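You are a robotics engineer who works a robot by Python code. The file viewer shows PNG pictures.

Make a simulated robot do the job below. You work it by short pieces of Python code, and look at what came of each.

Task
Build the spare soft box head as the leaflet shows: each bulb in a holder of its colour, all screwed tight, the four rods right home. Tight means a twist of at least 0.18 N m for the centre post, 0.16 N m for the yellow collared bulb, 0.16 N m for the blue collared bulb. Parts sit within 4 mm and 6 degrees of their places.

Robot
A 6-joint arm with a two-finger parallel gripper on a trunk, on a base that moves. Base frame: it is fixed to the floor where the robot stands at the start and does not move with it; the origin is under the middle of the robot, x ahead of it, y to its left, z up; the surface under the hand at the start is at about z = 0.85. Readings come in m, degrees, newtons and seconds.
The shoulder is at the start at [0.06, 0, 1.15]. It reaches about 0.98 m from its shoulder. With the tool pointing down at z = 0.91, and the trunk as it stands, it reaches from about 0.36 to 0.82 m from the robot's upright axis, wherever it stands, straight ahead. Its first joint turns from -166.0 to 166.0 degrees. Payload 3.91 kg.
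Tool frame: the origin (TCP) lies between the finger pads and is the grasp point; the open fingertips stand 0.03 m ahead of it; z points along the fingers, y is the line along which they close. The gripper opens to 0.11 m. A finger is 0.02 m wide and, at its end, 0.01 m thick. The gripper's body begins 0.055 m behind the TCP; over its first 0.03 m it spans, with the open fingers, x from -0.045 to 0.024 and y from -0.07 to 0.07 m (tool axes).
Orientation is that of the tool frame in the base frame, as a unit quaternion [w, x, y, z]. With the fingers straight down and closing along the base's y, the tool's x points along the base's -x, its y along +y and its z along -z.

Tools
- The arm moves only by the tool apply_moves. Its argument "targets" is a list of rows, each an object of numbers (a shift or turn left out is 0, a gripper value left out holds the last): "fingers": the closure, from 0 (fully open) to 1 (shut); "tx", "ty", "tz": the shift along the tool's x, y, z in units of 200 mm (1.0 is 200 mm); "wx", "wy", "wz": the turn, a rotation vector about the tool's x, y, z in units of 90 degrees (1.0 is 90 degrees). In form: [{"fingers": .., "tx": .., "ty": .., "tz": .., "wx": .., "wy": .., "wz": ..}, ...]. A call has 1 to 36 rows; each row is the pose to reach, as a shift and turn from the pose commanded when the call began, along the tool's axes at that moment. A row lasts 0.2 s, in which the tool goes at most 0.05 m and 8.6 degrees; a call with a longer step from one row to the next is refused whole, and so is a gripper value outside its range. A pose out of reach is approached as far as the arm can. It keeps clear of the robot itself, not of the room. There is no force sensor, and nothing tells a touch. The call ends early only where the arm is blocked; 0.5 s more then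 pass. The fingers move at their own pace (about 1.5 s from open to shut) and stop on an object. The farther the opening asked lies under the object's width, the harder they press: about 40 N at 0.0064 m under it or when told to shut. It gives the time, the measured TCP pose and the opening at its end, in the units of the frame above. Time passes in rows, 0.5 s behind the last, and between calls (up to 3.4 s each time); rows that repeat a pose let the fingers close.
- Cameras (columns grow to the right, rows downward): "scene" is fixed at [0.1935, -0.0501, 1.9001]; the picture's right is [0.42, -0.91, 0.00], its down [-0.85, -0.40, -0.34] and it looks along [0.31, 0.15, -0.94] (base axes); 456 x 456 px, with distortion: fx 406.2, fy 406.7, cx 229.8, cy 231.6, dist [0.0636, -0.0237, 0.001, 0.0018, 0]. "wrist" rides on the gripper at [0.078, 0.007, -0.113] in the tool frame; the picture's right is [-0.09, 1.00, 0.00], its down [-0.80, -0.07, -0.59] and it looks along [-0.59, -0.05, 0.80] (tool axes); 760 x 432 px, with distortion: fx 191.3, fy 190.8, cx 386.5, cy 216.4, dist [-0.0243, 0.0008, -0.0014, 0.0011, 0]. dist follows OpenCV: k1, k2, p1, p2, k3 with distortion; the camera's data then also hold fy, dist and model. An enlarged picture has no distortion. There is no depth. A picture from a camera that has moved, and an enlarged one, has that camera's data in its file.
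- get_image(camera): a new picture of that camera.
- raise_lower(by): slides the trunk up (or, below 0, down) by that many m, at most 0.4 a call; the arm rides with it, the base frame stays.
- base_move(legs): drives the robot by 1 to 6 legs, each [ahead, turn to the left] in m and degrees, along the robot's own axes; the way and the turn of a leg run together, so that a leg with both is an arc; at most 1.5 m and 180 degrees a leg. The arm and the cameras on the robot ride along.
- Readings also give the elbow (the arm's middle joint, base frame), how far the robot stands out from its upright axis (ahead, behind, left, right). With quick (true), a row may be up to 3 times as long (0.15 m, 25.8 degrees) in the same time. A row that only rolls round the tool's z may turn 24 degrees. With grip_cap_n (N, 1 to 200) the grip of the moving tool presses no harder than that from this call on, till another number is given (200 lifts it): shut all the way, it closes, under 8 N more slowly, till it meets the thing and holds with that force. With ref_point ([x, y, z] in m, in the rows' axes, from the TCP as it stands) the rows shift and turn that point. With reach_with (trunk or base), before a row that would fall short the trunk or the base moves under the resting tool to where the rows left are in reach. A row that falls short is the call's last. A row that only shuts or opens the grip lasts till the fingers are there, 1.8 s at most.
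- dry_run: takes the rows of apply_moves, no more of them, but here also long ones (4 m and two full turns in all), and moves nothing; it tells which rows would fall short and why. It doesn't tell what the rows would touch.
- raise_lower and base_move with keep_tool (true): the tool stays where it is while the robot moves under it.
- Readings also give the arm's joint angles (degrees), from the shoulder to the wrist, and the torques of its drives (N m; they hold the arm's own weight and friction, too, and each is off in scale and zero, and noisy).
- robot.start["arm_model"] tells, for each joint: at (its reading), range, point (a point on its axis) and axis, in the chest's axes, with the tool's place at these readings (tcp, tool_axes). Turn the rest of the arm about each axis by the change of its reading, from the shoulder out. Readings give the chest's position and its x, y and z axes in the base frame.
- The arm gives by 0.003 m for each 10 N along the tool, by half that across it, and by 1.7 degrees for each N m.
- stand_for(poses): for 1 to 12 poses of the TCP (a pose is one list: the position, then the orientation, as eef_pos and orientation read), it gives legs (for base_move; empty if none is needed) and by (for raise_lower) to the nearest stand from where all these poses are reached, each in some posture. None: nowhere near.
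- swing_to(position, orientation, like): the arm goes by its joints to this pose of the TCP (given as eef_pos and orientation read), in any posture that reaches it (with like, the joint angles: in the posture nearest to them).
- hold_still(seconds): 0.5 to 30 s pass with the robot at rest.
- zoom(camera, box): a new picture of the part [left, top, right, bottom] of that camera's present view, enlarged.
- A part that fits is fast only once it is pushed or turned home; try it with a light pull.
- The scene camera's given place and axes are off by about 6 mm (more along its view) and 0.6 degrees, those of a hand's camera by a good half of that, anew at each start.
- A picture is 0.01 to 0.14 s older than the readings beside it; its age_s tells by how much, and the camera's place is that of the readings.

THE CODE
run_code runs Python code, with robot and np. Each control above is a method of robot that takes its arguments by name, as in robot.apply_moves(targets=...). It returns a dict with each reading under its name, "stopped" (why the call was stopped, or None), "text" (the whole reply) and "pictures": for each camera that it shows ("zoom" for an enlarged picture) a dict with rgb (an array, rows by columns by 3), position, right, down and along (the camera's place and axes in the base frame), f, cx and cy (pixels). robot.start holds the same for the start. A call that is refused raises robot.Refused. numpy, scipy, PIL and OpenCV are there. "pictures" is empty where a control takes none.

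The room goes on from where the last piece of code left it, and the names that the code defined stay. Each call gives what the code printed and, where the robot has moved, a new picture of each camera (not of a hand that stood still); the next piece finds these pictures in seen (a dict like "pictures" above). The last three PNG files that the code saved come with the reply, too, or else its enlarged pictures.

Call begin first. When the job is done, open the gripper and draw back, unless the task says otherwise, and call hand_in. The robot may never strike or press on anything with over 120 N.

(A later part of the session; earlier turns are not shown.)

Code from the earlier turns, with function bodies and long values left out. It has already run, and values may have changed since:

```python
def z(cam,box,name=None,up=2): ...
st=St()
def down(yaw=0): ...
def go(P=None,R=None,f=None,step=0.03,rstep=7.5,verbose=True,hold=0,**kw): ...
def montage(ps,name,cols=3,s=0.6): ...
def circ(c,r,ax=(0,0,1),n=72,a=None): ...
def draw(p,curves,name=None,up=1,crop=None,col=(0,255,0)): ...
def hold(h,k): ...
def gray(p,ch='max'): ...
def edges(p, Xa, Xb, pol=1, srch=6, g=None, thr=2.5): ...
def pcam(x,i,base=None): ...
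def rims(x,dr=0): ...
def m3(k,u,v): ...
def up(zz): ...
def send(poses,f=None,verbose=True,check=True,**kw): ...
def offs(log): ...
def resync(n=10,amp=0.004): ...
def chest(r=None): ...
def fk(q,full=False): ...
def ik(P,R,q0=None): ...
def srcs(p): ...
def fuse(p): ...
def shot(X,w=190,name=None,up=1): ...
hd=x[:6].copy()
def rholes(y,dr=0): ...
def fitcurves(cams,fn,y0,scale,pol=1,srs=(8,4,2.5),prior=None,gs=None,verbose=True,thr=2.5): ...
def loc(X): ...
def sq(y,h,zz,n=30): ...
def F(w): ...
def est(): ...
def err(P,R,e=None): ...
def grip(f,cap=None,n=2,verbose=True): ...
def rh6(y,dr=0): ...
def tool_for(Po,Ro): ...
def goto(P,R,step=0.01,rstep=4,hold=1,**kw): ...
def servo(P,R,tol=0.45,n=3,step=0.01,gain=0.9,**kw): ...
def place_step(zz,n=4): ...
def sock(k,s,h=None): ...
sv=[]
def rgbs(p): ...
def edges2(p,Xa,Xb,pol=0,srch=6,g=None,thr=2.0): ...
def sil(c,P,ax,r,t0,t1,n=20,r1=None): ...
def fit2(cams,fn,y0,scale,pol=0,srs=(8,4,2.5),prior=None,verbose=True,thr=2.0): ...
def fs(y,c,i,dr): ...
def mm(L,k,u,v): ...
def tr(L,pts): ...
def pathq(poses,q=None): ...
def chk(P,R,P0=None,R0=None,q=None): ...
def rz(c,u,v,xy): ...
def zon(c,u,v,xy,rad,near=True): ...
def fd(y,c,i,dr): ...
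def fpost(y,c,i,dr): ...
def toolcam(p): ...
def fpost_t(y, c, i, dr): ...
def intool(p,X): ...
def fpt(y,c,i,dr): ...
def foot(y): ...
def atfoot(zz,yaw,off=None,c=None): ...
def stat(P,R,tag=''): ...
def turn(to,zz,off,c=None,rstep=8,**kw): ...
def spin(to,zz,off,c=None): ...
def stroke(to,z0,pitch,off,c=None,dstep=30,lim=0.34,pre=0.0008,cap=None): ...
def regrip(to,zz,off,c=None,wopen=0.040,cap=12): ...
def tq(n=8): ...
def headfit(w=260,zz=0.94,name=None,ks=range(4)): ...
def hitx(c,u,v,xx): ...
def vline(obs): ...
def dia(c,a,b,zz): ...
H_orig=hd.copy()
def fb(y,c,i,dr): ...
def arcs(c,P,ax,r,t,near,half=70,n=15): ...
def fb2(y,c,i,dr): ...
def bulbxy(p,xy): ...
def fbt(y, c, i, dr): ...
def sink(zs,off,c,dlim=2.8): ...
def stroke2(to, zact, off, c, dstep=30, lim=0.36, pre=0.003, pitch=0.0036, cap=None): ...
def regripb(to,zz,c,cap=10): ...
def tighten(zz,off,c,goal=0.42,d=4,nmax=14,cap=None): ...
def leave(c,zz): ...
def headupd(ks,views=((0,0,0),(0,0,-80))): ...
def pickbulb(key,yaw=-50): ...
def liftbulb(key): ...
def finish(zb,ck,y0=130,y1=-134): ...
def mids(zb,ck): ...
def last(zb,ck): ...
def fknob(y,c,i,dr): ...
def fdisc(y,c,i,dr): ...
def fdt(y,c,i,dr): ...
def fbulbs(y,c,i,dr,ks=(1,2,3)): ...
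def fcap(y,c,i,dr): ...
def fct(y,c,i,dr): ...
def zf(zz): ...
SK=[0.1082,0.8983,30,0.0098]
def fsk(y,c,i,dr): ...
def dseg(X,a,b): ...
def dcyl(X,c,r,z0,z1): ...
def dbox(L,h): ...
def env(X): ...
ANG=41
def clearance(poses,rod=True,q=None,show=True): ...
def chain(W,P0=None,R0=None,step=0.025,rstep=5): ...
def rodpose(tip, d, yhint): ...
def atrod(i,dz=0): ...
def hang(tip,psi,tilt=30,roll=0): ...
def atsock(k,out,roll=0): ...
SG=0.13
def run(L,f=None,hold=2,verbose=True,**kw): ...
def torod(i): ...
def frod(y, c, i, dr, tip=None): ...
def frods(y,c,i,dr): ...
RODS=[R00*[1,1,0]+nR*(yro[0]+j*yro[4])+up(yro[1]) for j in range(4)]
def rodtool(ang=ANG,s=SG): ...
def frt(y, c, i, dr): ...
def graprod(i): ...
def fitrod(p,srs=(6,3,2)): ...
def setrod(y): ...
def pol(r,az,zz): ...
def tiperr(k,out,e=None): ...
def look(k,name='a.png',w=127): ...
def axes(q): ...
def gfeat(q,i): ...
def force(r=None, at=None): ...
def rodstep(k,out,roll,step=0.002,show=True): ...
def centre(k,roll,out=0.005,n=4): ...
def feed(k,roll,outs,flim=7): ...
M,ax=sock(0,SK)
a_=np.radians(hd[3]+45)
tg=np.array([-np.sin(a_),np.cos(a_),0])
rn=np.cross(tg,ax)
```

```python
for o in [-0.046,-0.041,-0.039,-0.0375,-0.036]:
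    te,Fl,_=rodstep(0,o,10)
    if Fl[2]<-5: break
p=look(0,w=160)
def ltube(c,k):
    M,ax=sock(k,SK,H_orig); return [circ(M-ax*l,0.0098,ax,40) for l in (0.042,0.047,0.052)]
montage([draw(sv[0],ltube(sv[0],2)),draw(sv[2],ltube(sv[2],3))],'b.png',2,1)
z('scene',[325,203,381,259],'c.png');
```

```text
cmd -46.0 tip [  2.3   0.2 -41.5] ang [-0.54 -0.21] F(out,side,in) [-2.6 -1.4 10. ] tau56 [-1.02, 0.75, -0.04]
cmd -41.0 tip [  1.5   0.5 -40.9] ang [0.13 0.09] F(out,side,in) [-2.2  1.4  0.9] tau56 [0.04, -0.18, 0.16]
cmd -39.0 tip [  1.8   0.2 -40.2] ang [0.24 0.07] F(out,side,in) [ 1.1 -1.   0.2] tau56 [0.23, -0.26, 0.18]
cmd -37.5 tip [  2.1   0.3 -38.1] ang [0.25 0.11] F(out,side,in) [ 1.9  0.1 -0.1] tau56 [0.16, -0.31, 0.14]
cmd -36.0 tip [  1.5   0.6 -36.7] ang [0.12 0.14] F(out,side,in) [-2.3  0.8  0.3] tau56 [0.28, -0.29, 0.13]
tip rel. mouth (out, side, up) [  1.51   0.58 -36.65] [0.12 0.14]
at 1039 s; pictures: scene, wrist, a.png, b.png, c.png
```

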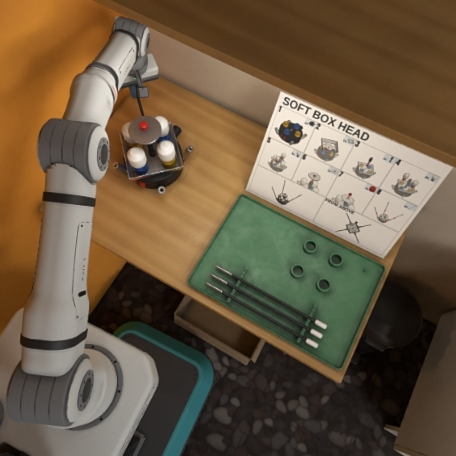

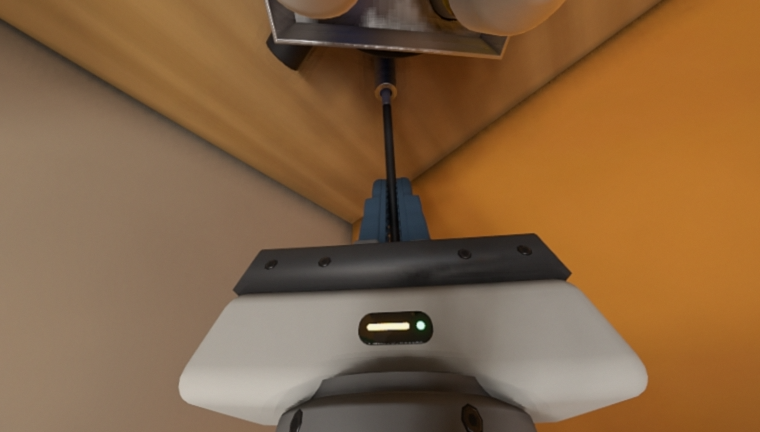

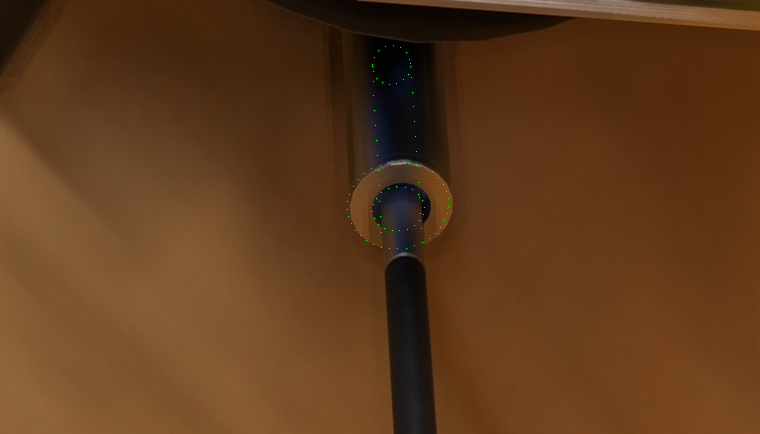

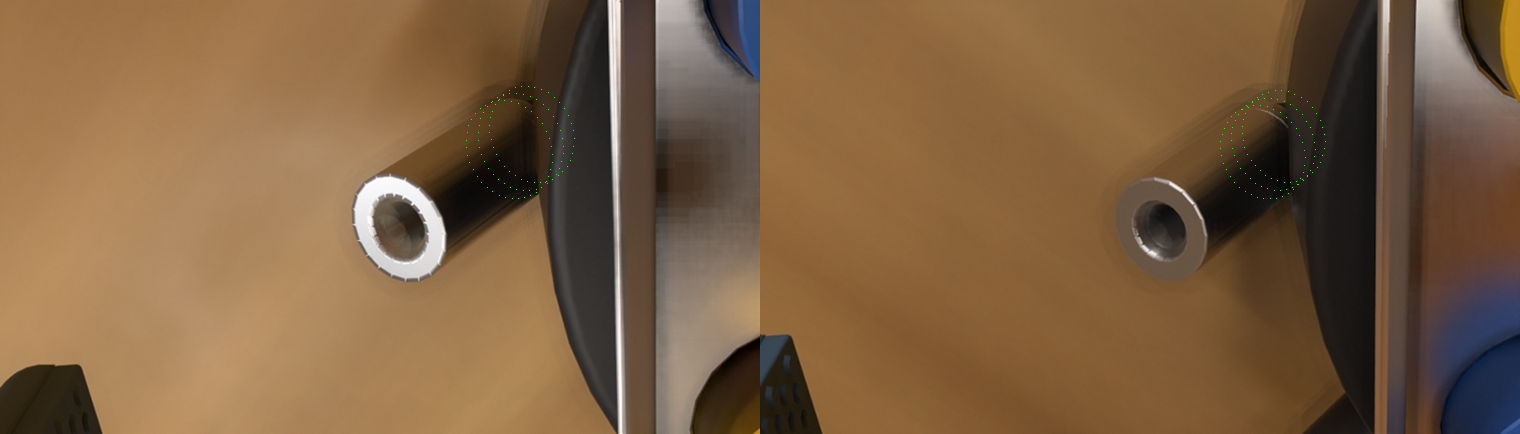

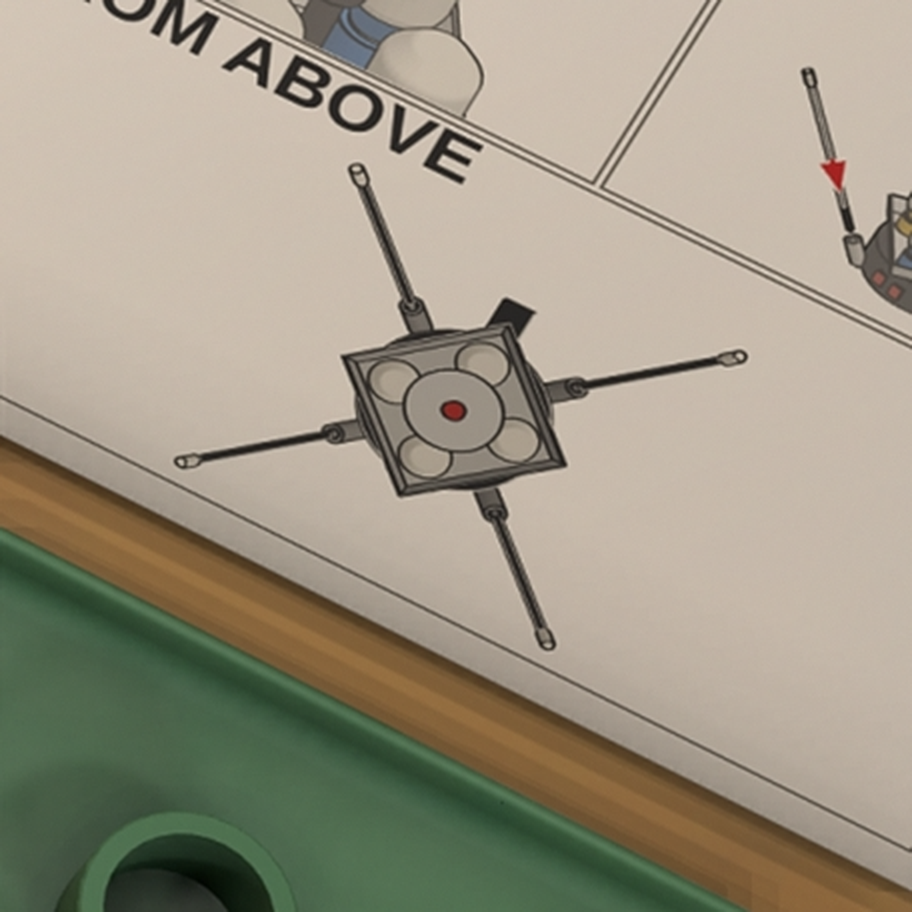

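```python
for o in [-0.039,-0.042,-0.046,-0.050,-0.053,-0.056,-0.058]:
    te,Fl,_=rodstep(0,o,10)
    if Fl[2]>29 or te[2]<-44: break
p=look(0,w=160)
for o in [-0.050,-0.043,-0.040,-0.038]:
    te,Fl,_=rodstep(0,o,10)
    if Fl[2]<-5: break
```

```text
cmd -39.0 tip [  0.6  -0.2 -39.5] ang [-0.08  0.04] F(out,side,in) [ 2.  -1.9  0.3] tau56 [-0.08, -0.05, 0.19]
cmd -42.0 tip [  0.9   0.5 -41.5] ang [-0.38  0.02] F(out,side,in) [-3.6 -0.4  6.1] tau56 [-0.45, 0.46, 0.05]
cmd -46.0 tip [  1.2   0.  -41.8] ang [-0.61  0.05] F(out,side,in) [-1.5 -0.8 10.9] tau56 [-0.96, 1.08, 0.15]
cmd -50.0 tip [  1.6  -0.4 -41.4] ang [-1.01  0.26] F(out,side,in) [-5.4  0.9 18.4] tau56 [-1.25, 2.03, 0.14]
cmd -53.0 tip [  2.   -0.1 -41.5] ang [-1.12  0.15] F(out,side,in) [-2.1 -0.7 23.7] tau56 [-1.8, 2.24, 0.07]
cmd -56.0 tip [  2.1  -0.2 -41.6] ang [-1.33  0.12] F(out,side,in) [-4.8  0.2 29.9] tau56 [-2.18, 2.87, 0.04]
tip rel. mouth (out, side, up) [  2.14  -0.2  -41.62] [-1.33  0.12]
cmd -50.0 tip [  1.5   0.5 -41.2] ang [-1.12  0.12] F(out,side,in) [ 1.4 -2.7 17.8] tau56 [-1.46, 1.91, 0.0]
cmd -43.0 tip [  1.8   0.1 -41.4] ang [-0.27 -0.11] F(out,side,in) [ 0.6 -1.2  6. ] tau56 [-0.7, 0.3, 0.07]
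cmd -40.0 tip [  1.6  -0.3 -41.6] ang [ 0.11 -0.06] F(out,side,in) [ 2.6 -0.8  2.2] tau56 [-0.26, 0.01, 0.16]
cmd -38.0 tip [  0.5   0.1 -40.5] ang [ 0.01 -0.19] F(out,side,in) [-3.  -1.4 -0.4] tau56 [-0.2, -0.34, -0.02]
at 1046 s; pictures: scene, wrist, a.png
```

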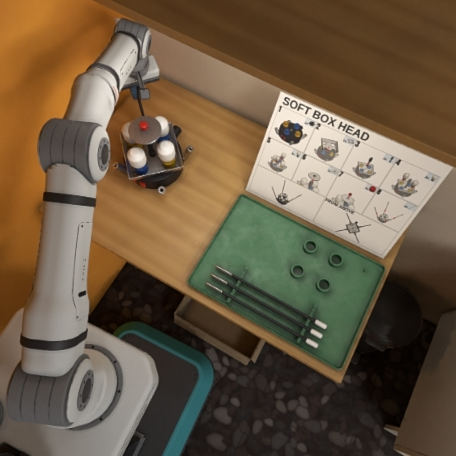

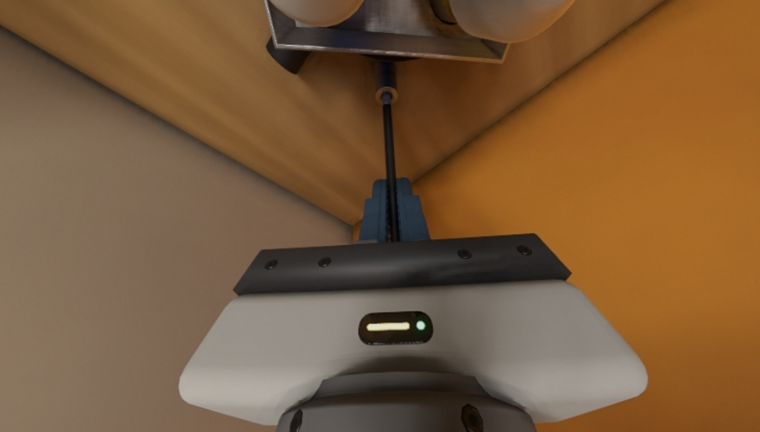

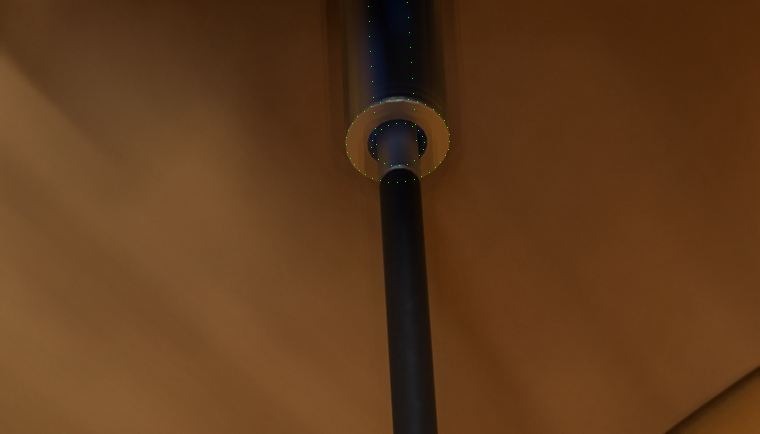

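```python
def letgo(k,roll):
    rodstep(k,-0.0425,roll); rodstep(k,-0.041,roll)
    pa=look(k,'a.png',160)
    grip(F(0.022),n=3,verbose=False); st.rods.append(k)
    pb=shot(sock(k,SK)[0],160); draw(pb,[circ(sock(k,SK)[0]+sock(k,SK)[1]*0.0085,0.0039,sock(k,SK)[1],20)],'b.png')
    go(st.P-st.R[:,2]*0.045,step=0.008,hold=2); st.bP[:]=0; st.bR[:]=0
letgo(0,10)
L=chain([([0.69,0.47,1.085],down(50)),([0.60,0.42,1.10],down(30)),([0.52,0.25,1.09],down(-20))]); q,b=clearance(L,rod=False)
```

```text
cmd -42.5 tip [  1.2  -0.7 -41.8] ang [-0.26 -0.02] F(out,side,in) [-1.7 -0.5  4.6] tau56 [-0.3, 0.32, 0.04]
cmd -41.0 tip [  1.1   0.7 -41.6] ang [ 0.17 -0.09] F(out,side,in) [ 1.1 -0.5  2.7] tau56 [-0.26, 0.07, 0.14]
tip rel. mouth (out, side, up) [  1.08   0.73 -41.57] [ 0.17 -0.09]
 t=1050.4 P [0.7611 0.4744 1.0403] dP mm [-0.9 -0.  -0.8] dR [-0.12  0.22 -0.05] w 0.0218 
   q [-18.5, 57.1, 0.0, 53.5, 11.3, 62.7, -35.6] tau [-0.06, -28.1, 0.2, -8.74, 0.17, -0.15, 0.18] 
  wall 50(body@3); shelf 19(forearm@3); bulb 56(finger@2); disc 28(finger@7); rods 28(finger@0)
  qmin [-23.  18.  56.   0.  47. -34.   0.] qmax [ -5.  54. 115.   8.  68.  25.   0.] maxstep [2. 3. 6. 3. 3. 4.]
at 1050 s; pictures: scene, wrist, a.png, b.png
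```

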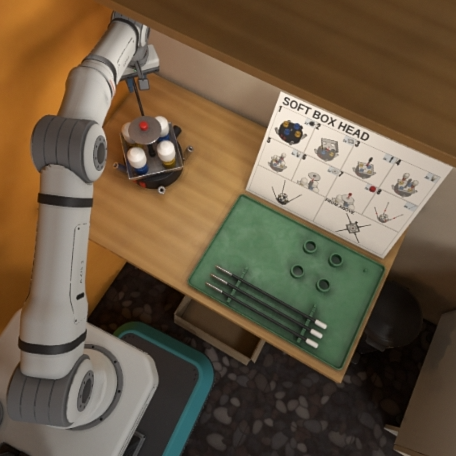

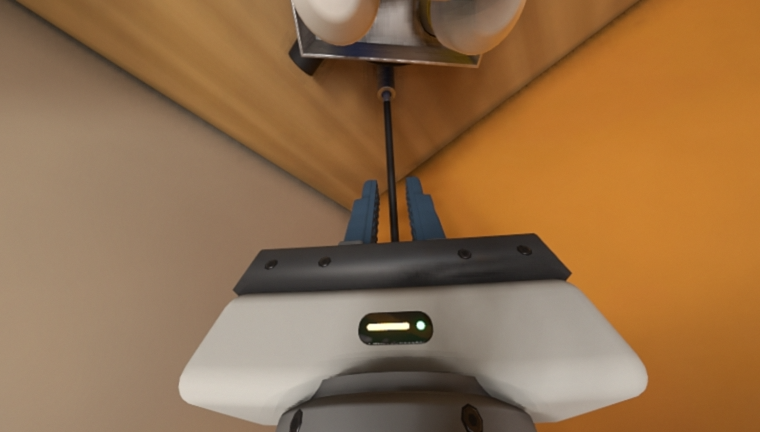

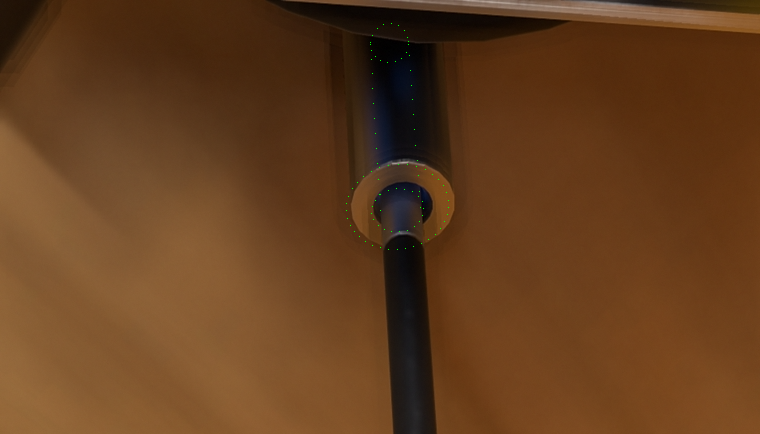

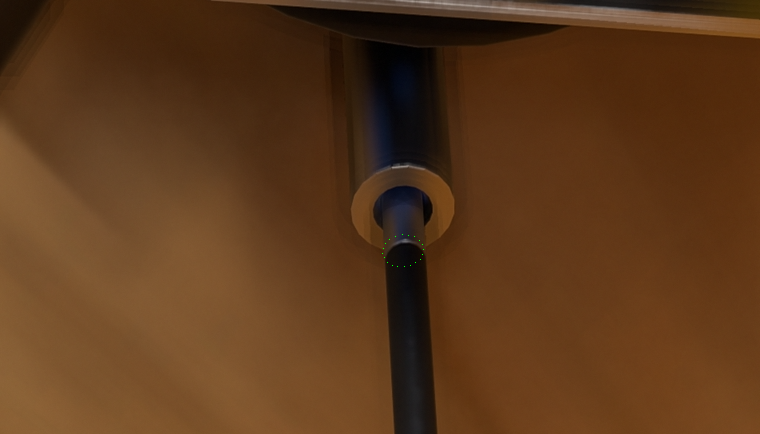

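```python
import inspect
run(L)
stat()
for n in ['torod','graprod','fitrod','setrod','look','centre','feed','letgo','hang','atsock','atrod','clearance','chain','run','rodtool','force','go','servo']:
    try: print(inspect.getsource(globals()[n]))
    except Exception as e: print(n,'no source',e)
```

```text
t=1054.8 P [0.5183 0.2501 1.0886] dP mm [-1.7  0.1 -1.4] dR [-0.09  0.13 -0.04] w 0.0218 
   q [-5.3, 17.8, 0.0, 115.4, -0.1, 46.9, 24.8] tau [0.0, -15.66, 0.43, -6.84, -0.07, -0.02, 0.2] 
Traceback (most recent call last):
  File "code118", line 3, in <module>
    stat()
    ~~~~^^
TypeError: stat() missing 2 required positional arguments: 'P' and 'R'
at 1055 s; pictures: scene, wrist
```

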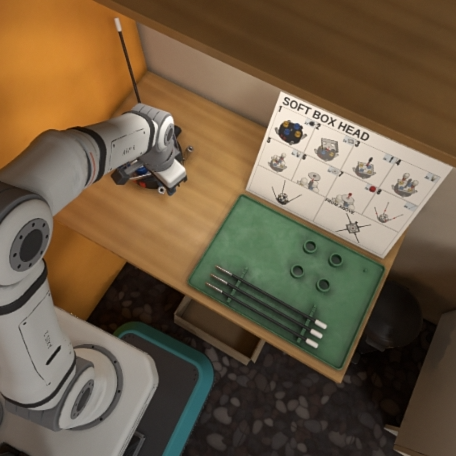

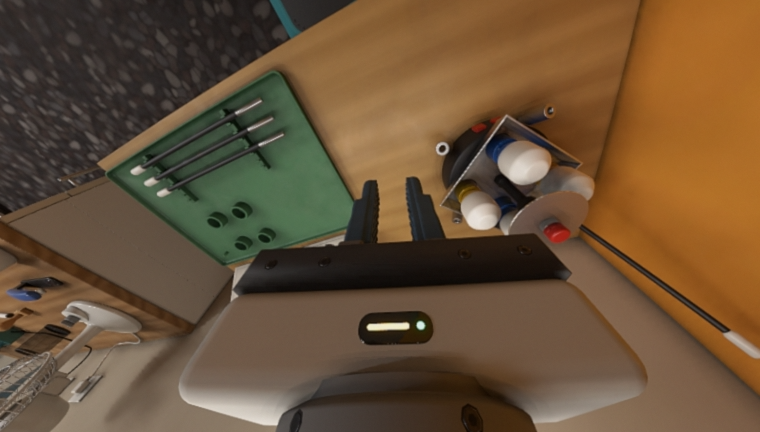

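```python
st.tip,st.d=rodtool(ANG,SG)
p=torod(2)
Pk,Rk=atrod(2)
dR_=None
draw(p,sil(p,RODS[2],Rk@st.d,0.0039,0,-0.2,40),'a.png')
```

```text
table 35(finger@27); stands 44(body@27)
  qmin [-4. 17. 98. -0. 42. 20.  0.] qmax [ 49.  54. 119.  34.  76.  73.   0.] maxstep [4. 3. 3. 7. 5. 9.]
 t=1060.9 P [ 0.4305 -0.055   0.9136] dP mm [-3.  -1.2  0.5] dR [-0.12 -0.23  0.26] w 0.0146 
   q [49.3, 53.5, 0.0, 98.3, 33.6, 71.1, 19.9] tau [0.22, -24.16, 0.54, -4.04, 0.32, 0.63, 0.19] 
  err [-0.41 -2.4   1.01] [-0.25 -0.4   0.06]
  err [ 0.65 -0.63  0.81] [0.   0.34 0.11]
  err [ 0.35  0.14 -0.46] [ 0.21 -0.08  0.14]
at 1063 s; pictures: scene, wrist, a.png
```

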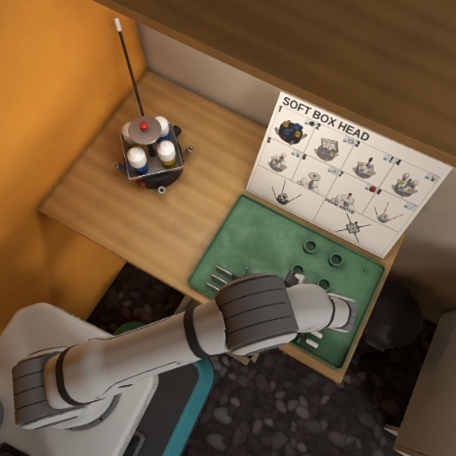

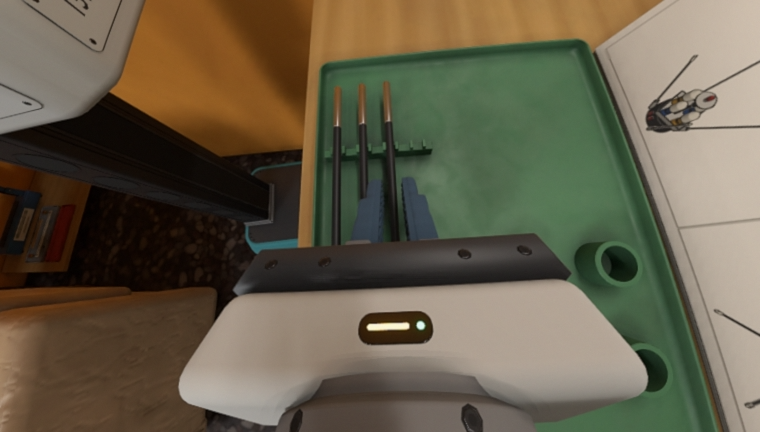

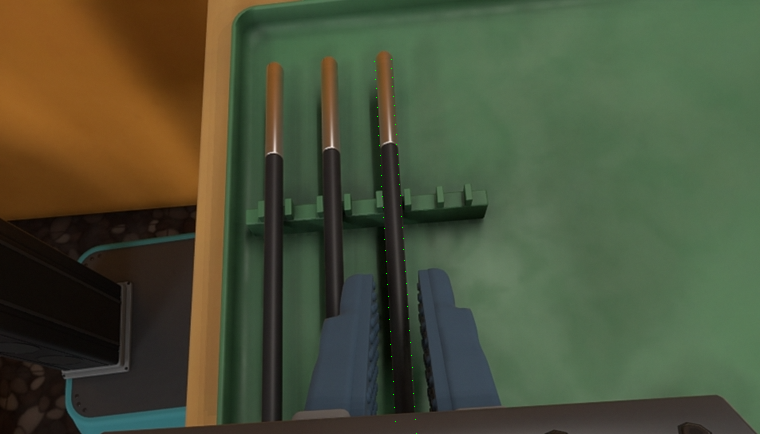

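```python
p0,p1,p2=graprod(2)
ya=fitrod(p1); yb=fitrod(p2); setrod(yb)
ims=[draw(p,sil(p,p['cP']+p['cR']@st.tip,p['cR']@st.d,0.0039,0,-0.12,30)) for p in (p0,p1,p2)]
montage(ims,'a.png',cols=2,s=0.8)
```

```text
err [ 0.33 -0.3  -2.34] [ 0.25 -0.16  0.13]
  err [ 0.3  -0.04 -0.45] [0.01 0.02 0.02]
 err [ 0.4  0.7 -0.1] [-0.05  0.02  0.07] tau [0.39, -23.56, -4.29, 0.25, 0.77, 0.2] q7 19.1 w 0.0146
 err [-0.7 -0.2  1.3] [-0.04  0.01  0.06] tau [0.58, -24.03, -3.83, 0.24, 0.65, 0.11] q7 18.9 w 0.0146
 t=1067.2 P [ 0.4319 -0.0537  0.885 ] dP mm [-1.  -1.4  1.6] dR [ 0.03 -0.13  0.12] w 0.0064 
   q [49.1, 57.2, 0.0, 97.0, 34.2, 69.2, 18.9] tau [0.36, -23.69, 0.14, -4.33, 0.22, 0.92, 0.11] 
in tool (array([0.0849, 0.0006, 0.1227]), array([0.6566, 0.0002, 0.7542])) nominal [0.0853 0.     0.1221] [0.6561 0.     0.7547]
 t=1070.1 P [ 0.4323 -0.0517  0.952 ] dP mm [-0.6  0.6 -1.4] dR [ 0.03 -0.13  0.12] w 0.0064 
   q [49.1, 49.0, 0.0, 99.8, 33.2, 73.7, 22.1] tau [0.09, -22.71, 0.31, -4.66, 0.42, 0.82, 0.09] 
fit [-0.0004 -0.0009  0.0009  0.0001  0.0003] rms 0.23 n 99
[-0.44 -0.89  0.95  0.15  0.31]
fit [-0.0006 -0.0008  0.001   0.0001  0.0003] rms 0.18 n 101
[-0.62 -0.79  0.95  0.13  0.33]
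tip [ 0.0859 -0.      0.123 ] [0.6586 0.0014 0.7525]
at 1070 s; pictures: scene, wrist, a.png
```

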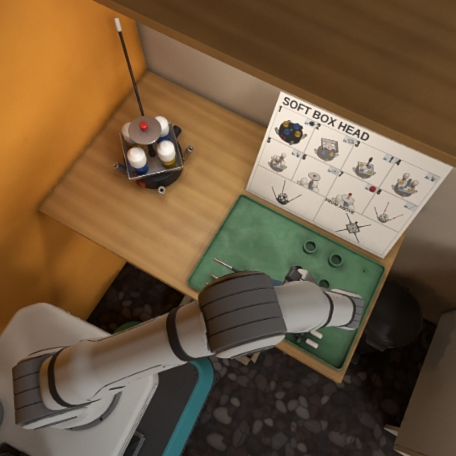

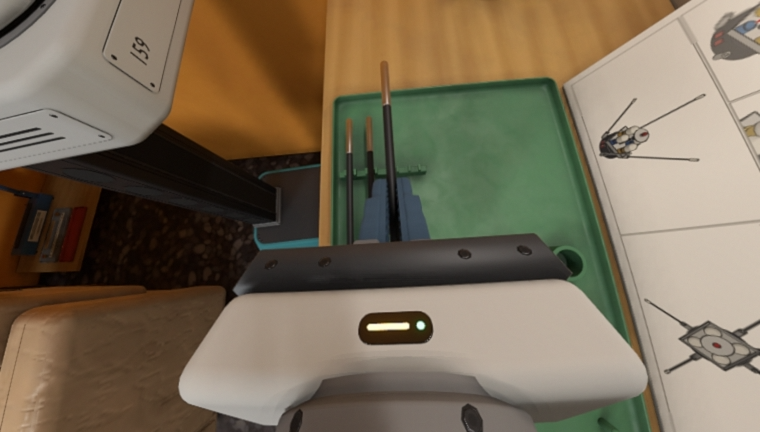

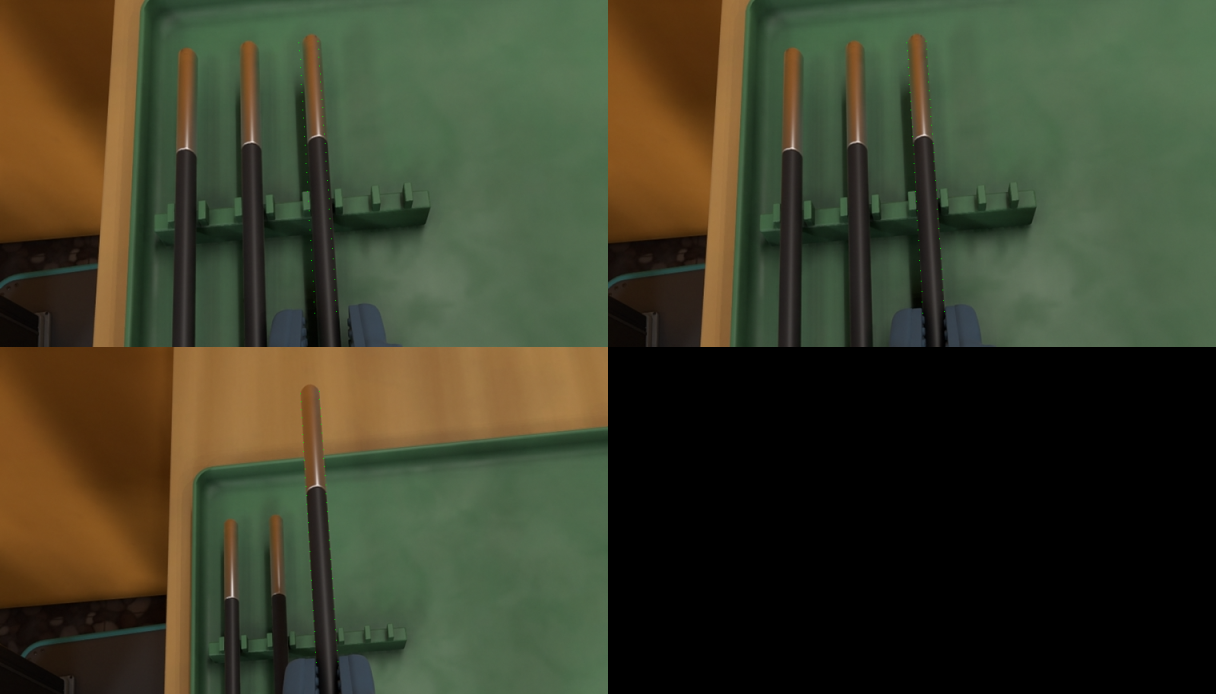

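```python
lift=[hang([0.50,0.10,0.96],-94,75),hang([0.56,0.16,0.925],-94,30)]
W=lift+[hang(pol(0.15,-85,0.925),-75,30),atsock(3,0.03,0),atsock(3,0.008,0)]
L=chain(W,step=0.02); clearance(L); print(len(L))
q,_=clearance(L,show=False)
clearance([atsock(3,o,0) for o in (0.008,-0.01,-0.03,-0.045)],q=q)
```

```text
shelf 18(forearm@23); table 48(rod@29); base 26(rod@29); refl 34(rod@29); bulb 55(rod@24)
  qmin [ -7.  26.  65. -16.  45.  25.   0.] qmax [ 47.  49. 109.  33.  72.  96.   0.] maxstep [4. 3. 4. 7. 5. 9.]
30
  shelf 30(forearm@0); table 2(rod@3); base -0(rod@3); refl 31(rod@2); bulb 47(rod@3); disc 27(cam@3)
  qmin [ -9.  49.  68. -12.  50.  61.   0.] qmax [ -7.  50.  74. -11.  57.  65.   0.] maxstep [1. 0. 2. 0. 2. 1.]
at 1070 s; pictures: none, as the robot has not moved
```

```python
W=[hang([0.50,0.10,0.96],-94,75),hang([0.56,0.16,0.92],-94,32),hang(pol(0.145,-80,0.916),-72,31),atsock(3,0.018,0),atsock(3,0.008,0)]
L=chain(W,step=0.02); q,best=clearance(L)
assert min(v[0] for v in best.values())>0.018
run(L); st.bP[:]=0; st.bR[:]=0
rodstep(3,0.008,0); p=look(3)
```

```text
shelf 24(forearm@22); table 48(rod@28); base 26(rod@28); refl 34(rod@28); bulb 54(rod@25)
  qmin [ -7.  26.  67. -13.  44.  25.   0.] qmax [ 47.  49. 109.  33.  72.  93.   0.] maxstep [4. 3. 4. 7. 5. 9.]
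 t=1076.4 P [0.758  0.2572 1.0416] dP mm [-2.7  0.4 -1. ] dR [-0.14  0.    0.35] w 0.0064 
   q [-7.0, 49.0, 0.0, 68.9, -11.3, 56.3, 61.2] tau [0.25, -25.98, 0.42, -8.28, -0.07, -0.28, 0.23] 
cmd 8.0 tip [-0.4 -1.6  6.3] ang [-0.05  0.25] F(out,side,in) [-0.9 -0.7 -0.2] tau56 [-0.14, -0.21, 0.15]
tip rel. mouth (out, side, up) [-0.38 -1.63  6.29] [-0.05  0.25]
at 1077 s; pictures: scene, wrist, a.png
```

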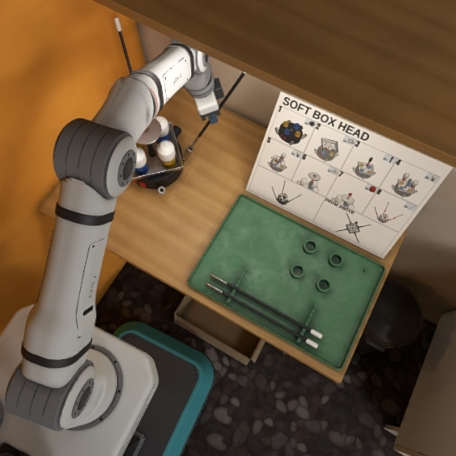

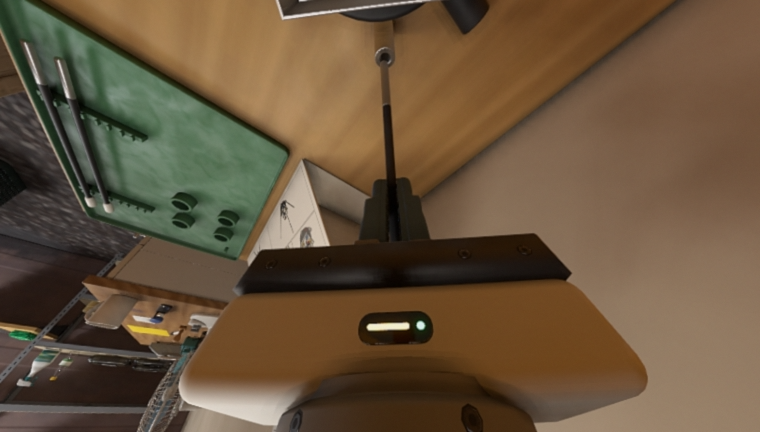

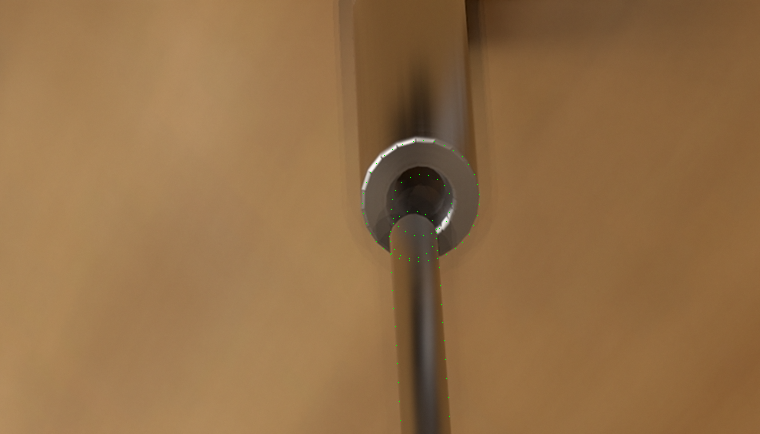

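```python
centre(3,0)
look(3,'b.png')
print(feed(3,0,[0.002,-0.001,-0.004,-0.008,-0.012]))
p=look(3)
```

```text
cmd 5.0 tip [-0.8 -1.9  3.2] ang [-0.04  0.2 ] F(out,side,in) [-1.7 -1.4 -0.6] tau56 [-0.24, -0.28, 0.2]
cmd 5.0 tip [-0.2  0.5  3.9] ang [-0.02  0.22] F(out,side,in) [1.1 2.1 0.3] tau56 [-0.2, -0.17, 0.19]
tip rel. mouth (out, side, up) [-0.19  0.46  3.92] [-0.02  0.22]
cmd 2.0 tip [-1.2  0.2  0.8] ang [-0.15  0.17] F(out,side,in) [-0.8 -0.3 -0.6] tau56 [-0.15, -0.13, 0.11]
cmd -1.0 tip [-0.2  1.6 -1.6] ang [-0.13  0.16] F(out,side,in) [0.2 0.1 0.2] tau56 [-0.18, -0.25, 0.13]
cmd -4.0 tip [ 0.8 -0.2 -5.9] ang [-0.41  0.22] F(out,side,in) [-2.8 -1.7  1.4] tau56 [0.15, -0.06, 0.21]
cmd -8.0 tip [  1.3  -0.  -10. ] ang [-0.15  0.24] F(out,side,in) [0.2 1.2 0.7] tau56 [-0.08, -0.11, 0.15]
cmd -12.0 tip [  1.3   0.4 -12.8] ang [-0.23  0.22] F(out,side,in) [ 1.   1.1 -0. ] tau56 [0.15, -0.26, 0.17]
(-0.012, array([  1.3006,   0.4406, -12.7648]), array([ 1.0056,  1.1497, -0.0248]))
tip rel. mouth (out, side, up) [  1.3    0.44 -12.76] [-0.23  0.22]
at 1082 s; pictures: scene, wrist, b.png, a.png
```

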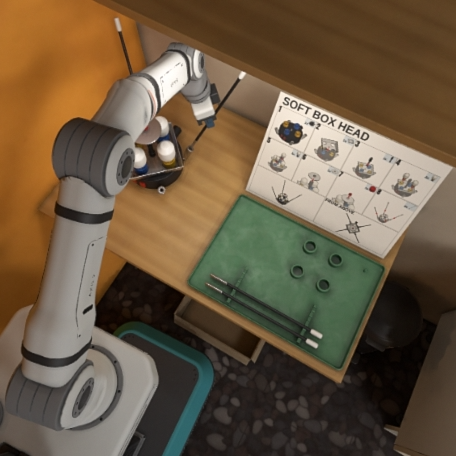

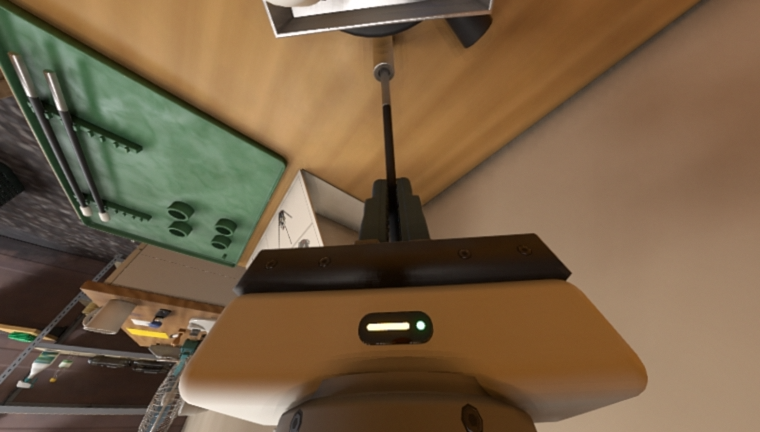

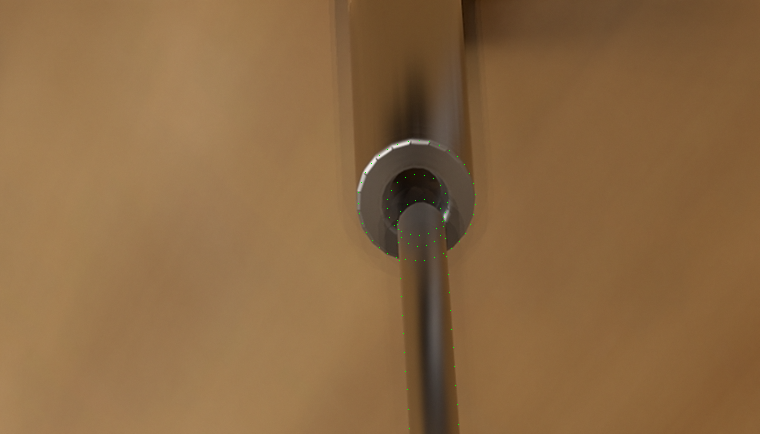

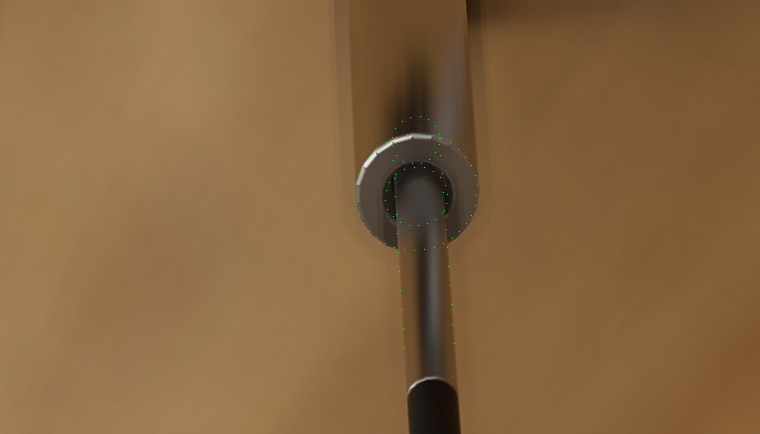

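```python
print(feed(3,0,[-0.018,-0.024,-0.030,-0.034,-0.037,-0.039,-0.041,-0.043,-0.045,-0.047]))
p=look(3)
```

```text
cmd -18.0 tip [  0.8  -0.4 -17.3] ang [-0.29  0.22] F(out,side,in) [-0.4  0.6  0.1] tau56 [0.02, 0.09, 0.08]
cmd -24.0 tip [  1.4  -0.9 -25.1] ang [-0.39  0.25] F(out,side,in) [-1.6  1.9  0.2] tau56 [0.36, -0.11, 0.16]
cmd -30.0 tip [  1.1   0.5 -31.7] ang [-0.2   0.18] F(out,side,in) [-0.9  2.1  0.4] tau56 [0.24, -0.21, 0.19]
cmd -34.0 tip [  1.    0.2 -34.7] ang [-0.27  0.22] F(out,side,in) [-1.2  1.8  0.9] tau56 [0.38, -0.14, 0.17]
cmd -37.0 tip [  1.4   0.  -38.8] ang [-0.36  0.17] F(out,side,in) [-3.7 -0.2  0.4] tau56 [0.25, -0.13, 0.24]
cmd -39.0 tip [  1.3   0.5 -40.8] ang [-0.45  0.15] F(out,side,in) [-2.8 -0.9 -0.6] tau56 [0.47, -0.08, 0.14]
cmd -41.0 tip [  1.3  -0.1 -42.2] ang [-0.43  0.31] F(out,side,in) [-1.6  2.8  1.4] tau56 [0.56, -0.06, 0.25]
cmd -43.0 tip [  1.5   0.4 -42.1] ang [-0.45  0.32] F(out,side,in) [-0.4  3.1  6.2] tau56 [1.21, -0.02, 0.21]
cmd -45.0 tip [  1.6  -0.3 -42.7] ang [-0.59  0.14] F(out,side,in) [-4.7 -0.8  8.4] tau56 [1.28, 0.14, 0.22]
(-0.045, array([  1.5873,  -0.277 , -42.7063]), array([-4.7455, -0.7953,  8.3863]))
tip rel. mouth (out, side, up) [  1.59  -0.28 -42.71] [-0.59  0.14]
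at 1089 s; pictures: scene, wrist, a.png
```

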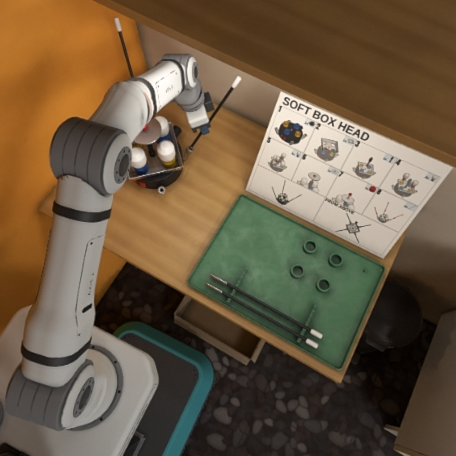

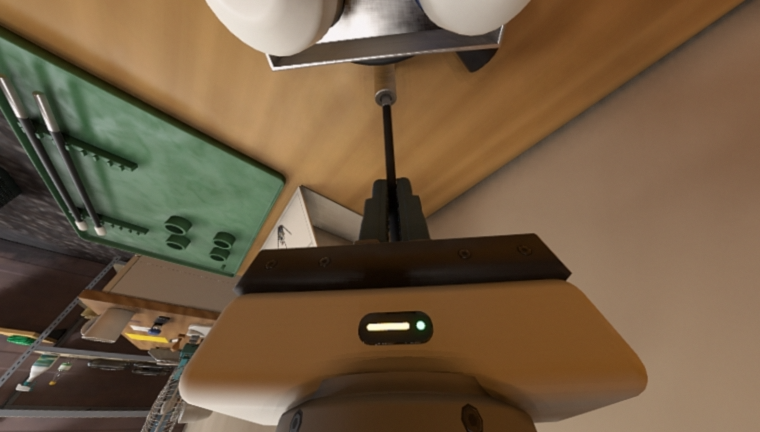

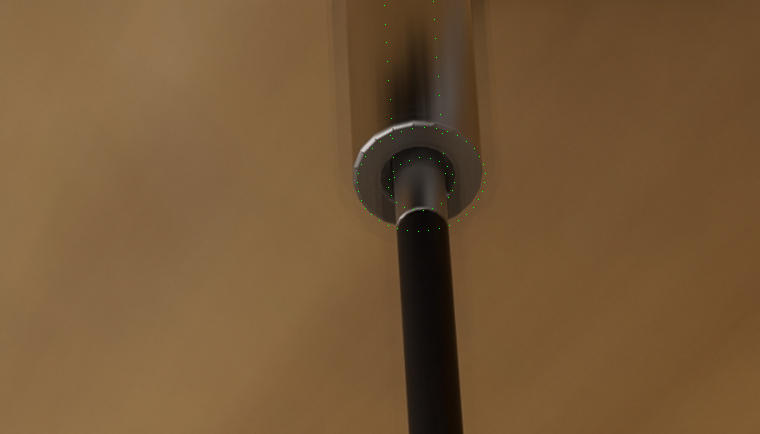

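```python
print(feed(3,0,[-0.047,-0.049],flim=14))
rodstep(3,-0.045,0)
letgo(3,0)
print(st.P, st.rods)
L=chain([([0.70,0.27,1.085],down(-49)),([0.60,0.22,1.09],down(-60)),([0.52,0.15,1.08],down(-80))],step=0.02); clearance(L,rod=False)
```

```text
cmd -47.0 tip [  1.8  -0.1 -42.9] ang [-0.62  0.05] F(out,side,in) [-3.2 -0.6 11.5] tau56 [1.56, 0.3, 0.22]
cmd -49.0 tip [  1.3   0.7 -42.4] ang [-0.75  0.08] F(out,side,in) [-0.7  2.4 16.1] tau56 [2.11, 0.52, 0.17]
(-0.049, array([  1.3271,   0.7335, -42.3996]), array([-0.7345,  2.3569, 16.0671]))
cmd -45.0 tip [  1.5   0.1 -42.4] ang [-0.5   0.24] F(out,side,in) [-2.7 -1.5  7.5] tau56 [1.0, 0.16, 0.28]
cmd -42.5 tip [  1.6   0.6 -41.7] ang [-0.12  0.16] F(out,side,in) [0.4 1.5 4.7] tau56 [0.54, 0.08, 0.2]
cmd -41.0 tip [  1.1   0.5 -41.8] ang [0.05 0.2 ] F(out,side,in) [1.3 1.3 1.5] tau56 [0.25, -0.13, 0.17]
tip rel. mouth (out, side, up) [  1.07   0.47 -41.85] [0.05 0.2 ]
 t=1094.7 P [0.7381 0.2824 1.0406] dP mm [-2.3 -0.1 -3.4] dR [0.18 0.11 0.25] w 0.0219 
   q [-9.3, 46.5, 0.0, 74.0, -11.7, 54.2, 64.1] tau [-0.18, -25.24, 0.16, -8.17, -0.1, -0.12, 0.18] 
[0.7404 0.2825 1.044 ] [0, 3]
  shelf 1(forearm@2); rods 27(finger@0)
  qmin [-8. 19. 74. -7. 46. 54.  0.] qmax [  7.  45. 115.   0.  63.  72.   0.] maxstep [2. 3. 4. 4. 3. 3.]
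at 1095 s; pictures: scene, wrist, a.png, b.png
```

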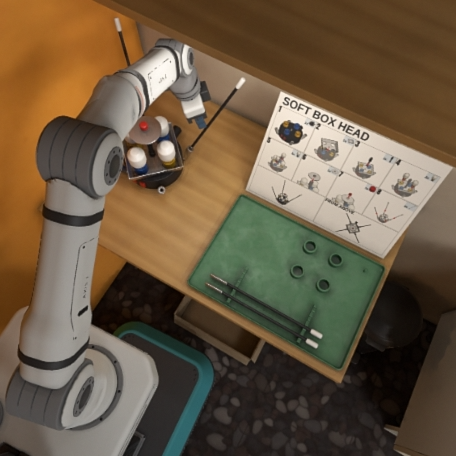

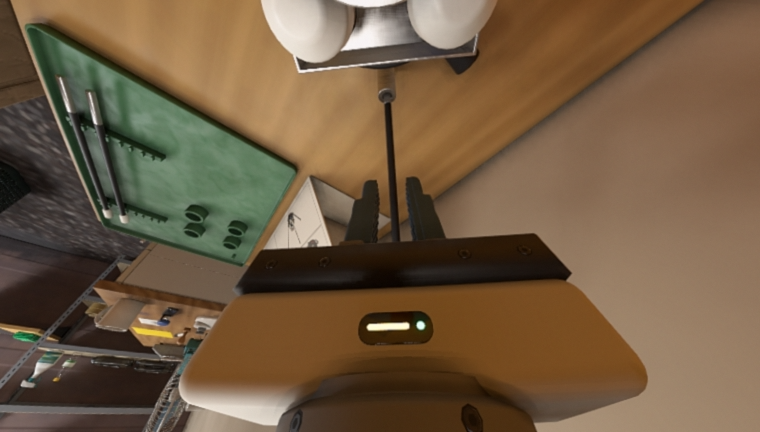

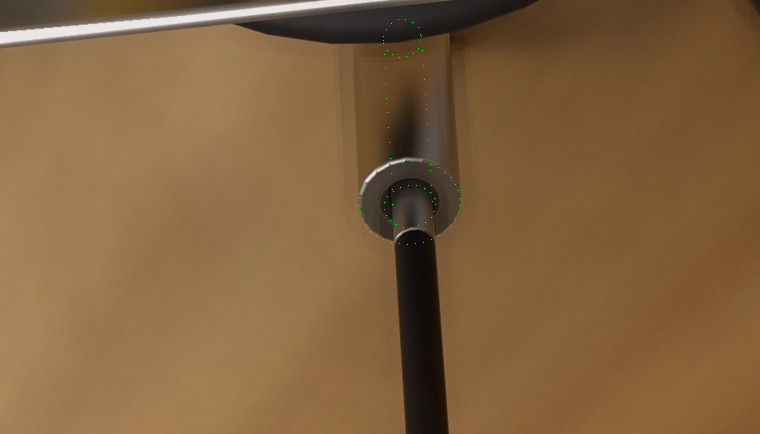

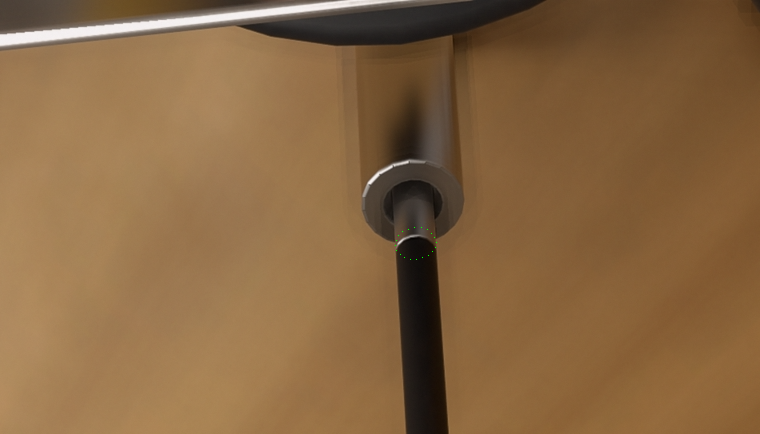

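```python
L=chain([([0.715,0.272,1.045],st.R),([0.66,0.24,1.045],down(-55)),([0.52,0.15,1.06],down(-80))],step=0.02); q,best=clearance(L,rod=False)
assert min(v[0] for v in best.values())>0.018
run(L)
st.tip,st.d=rodtool(ANG,SG)
p=torod(1)
Pk,Rk=atrod(1)
draw(p,sil(p,RODS[1],Rk@st.d,0.0039,0,-0.2,40),'a.png')
```

```text
shelf 29(forearm@3); bulb 59(finger@4); rods 19(finger@0)
  qmin [ -9.  21.  77. -12.  43.  58.   0.] qmax [  7.  45. 116.   0.  53.  72.   0.] maxstep [1. 2. 4. 3. 2. 2.]
 t=1098.2 P [0.5179 0.1505 1.0603] dP mm [-2.1  0.5  0.3] dR [0.15 0.18 0.14] w 0.0219 
   q [7.2, 20.8, 0.0, 116.4, -0.1, 42.9, 72.0] tau [0.78, -17.26, 0.19, -6.09, 0.07, -0.12, 0.08] 
  table 35(finger@17); stands 56(body@17)
  qmin [ 10.  20. 102.  -0.  42.  18.   0.] qmax [ 51.  52. 118.  33.  75.  73.   0.] maxstep [4. 3. 3. 7. 5. 9.]
 t=1102.4 P [ 0.4042 -0.0528  0.9149] dP mm [-3.2 -0.8  1.8] dR [-0.01 -0.06  0.08] w 0.0146 
   q [51.2, 52.2, 0.0, 101.9, 32.4, 69.8, 18.1] tau [0.08, -23.33, 0.16, -3.62, 0.37, 0.65, 0.11] 
  err [-1.21 -0.43  0.02] [-0.04  0.04  0.16]
  err [-0.52  0.02 -0.35] [-0.09  0.    0.11]
  err [ 1.51 -0.72  1.12] [-0.13 -0.01  0.13]
at 1104 s; pictures: scene, wrist, a.png
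```

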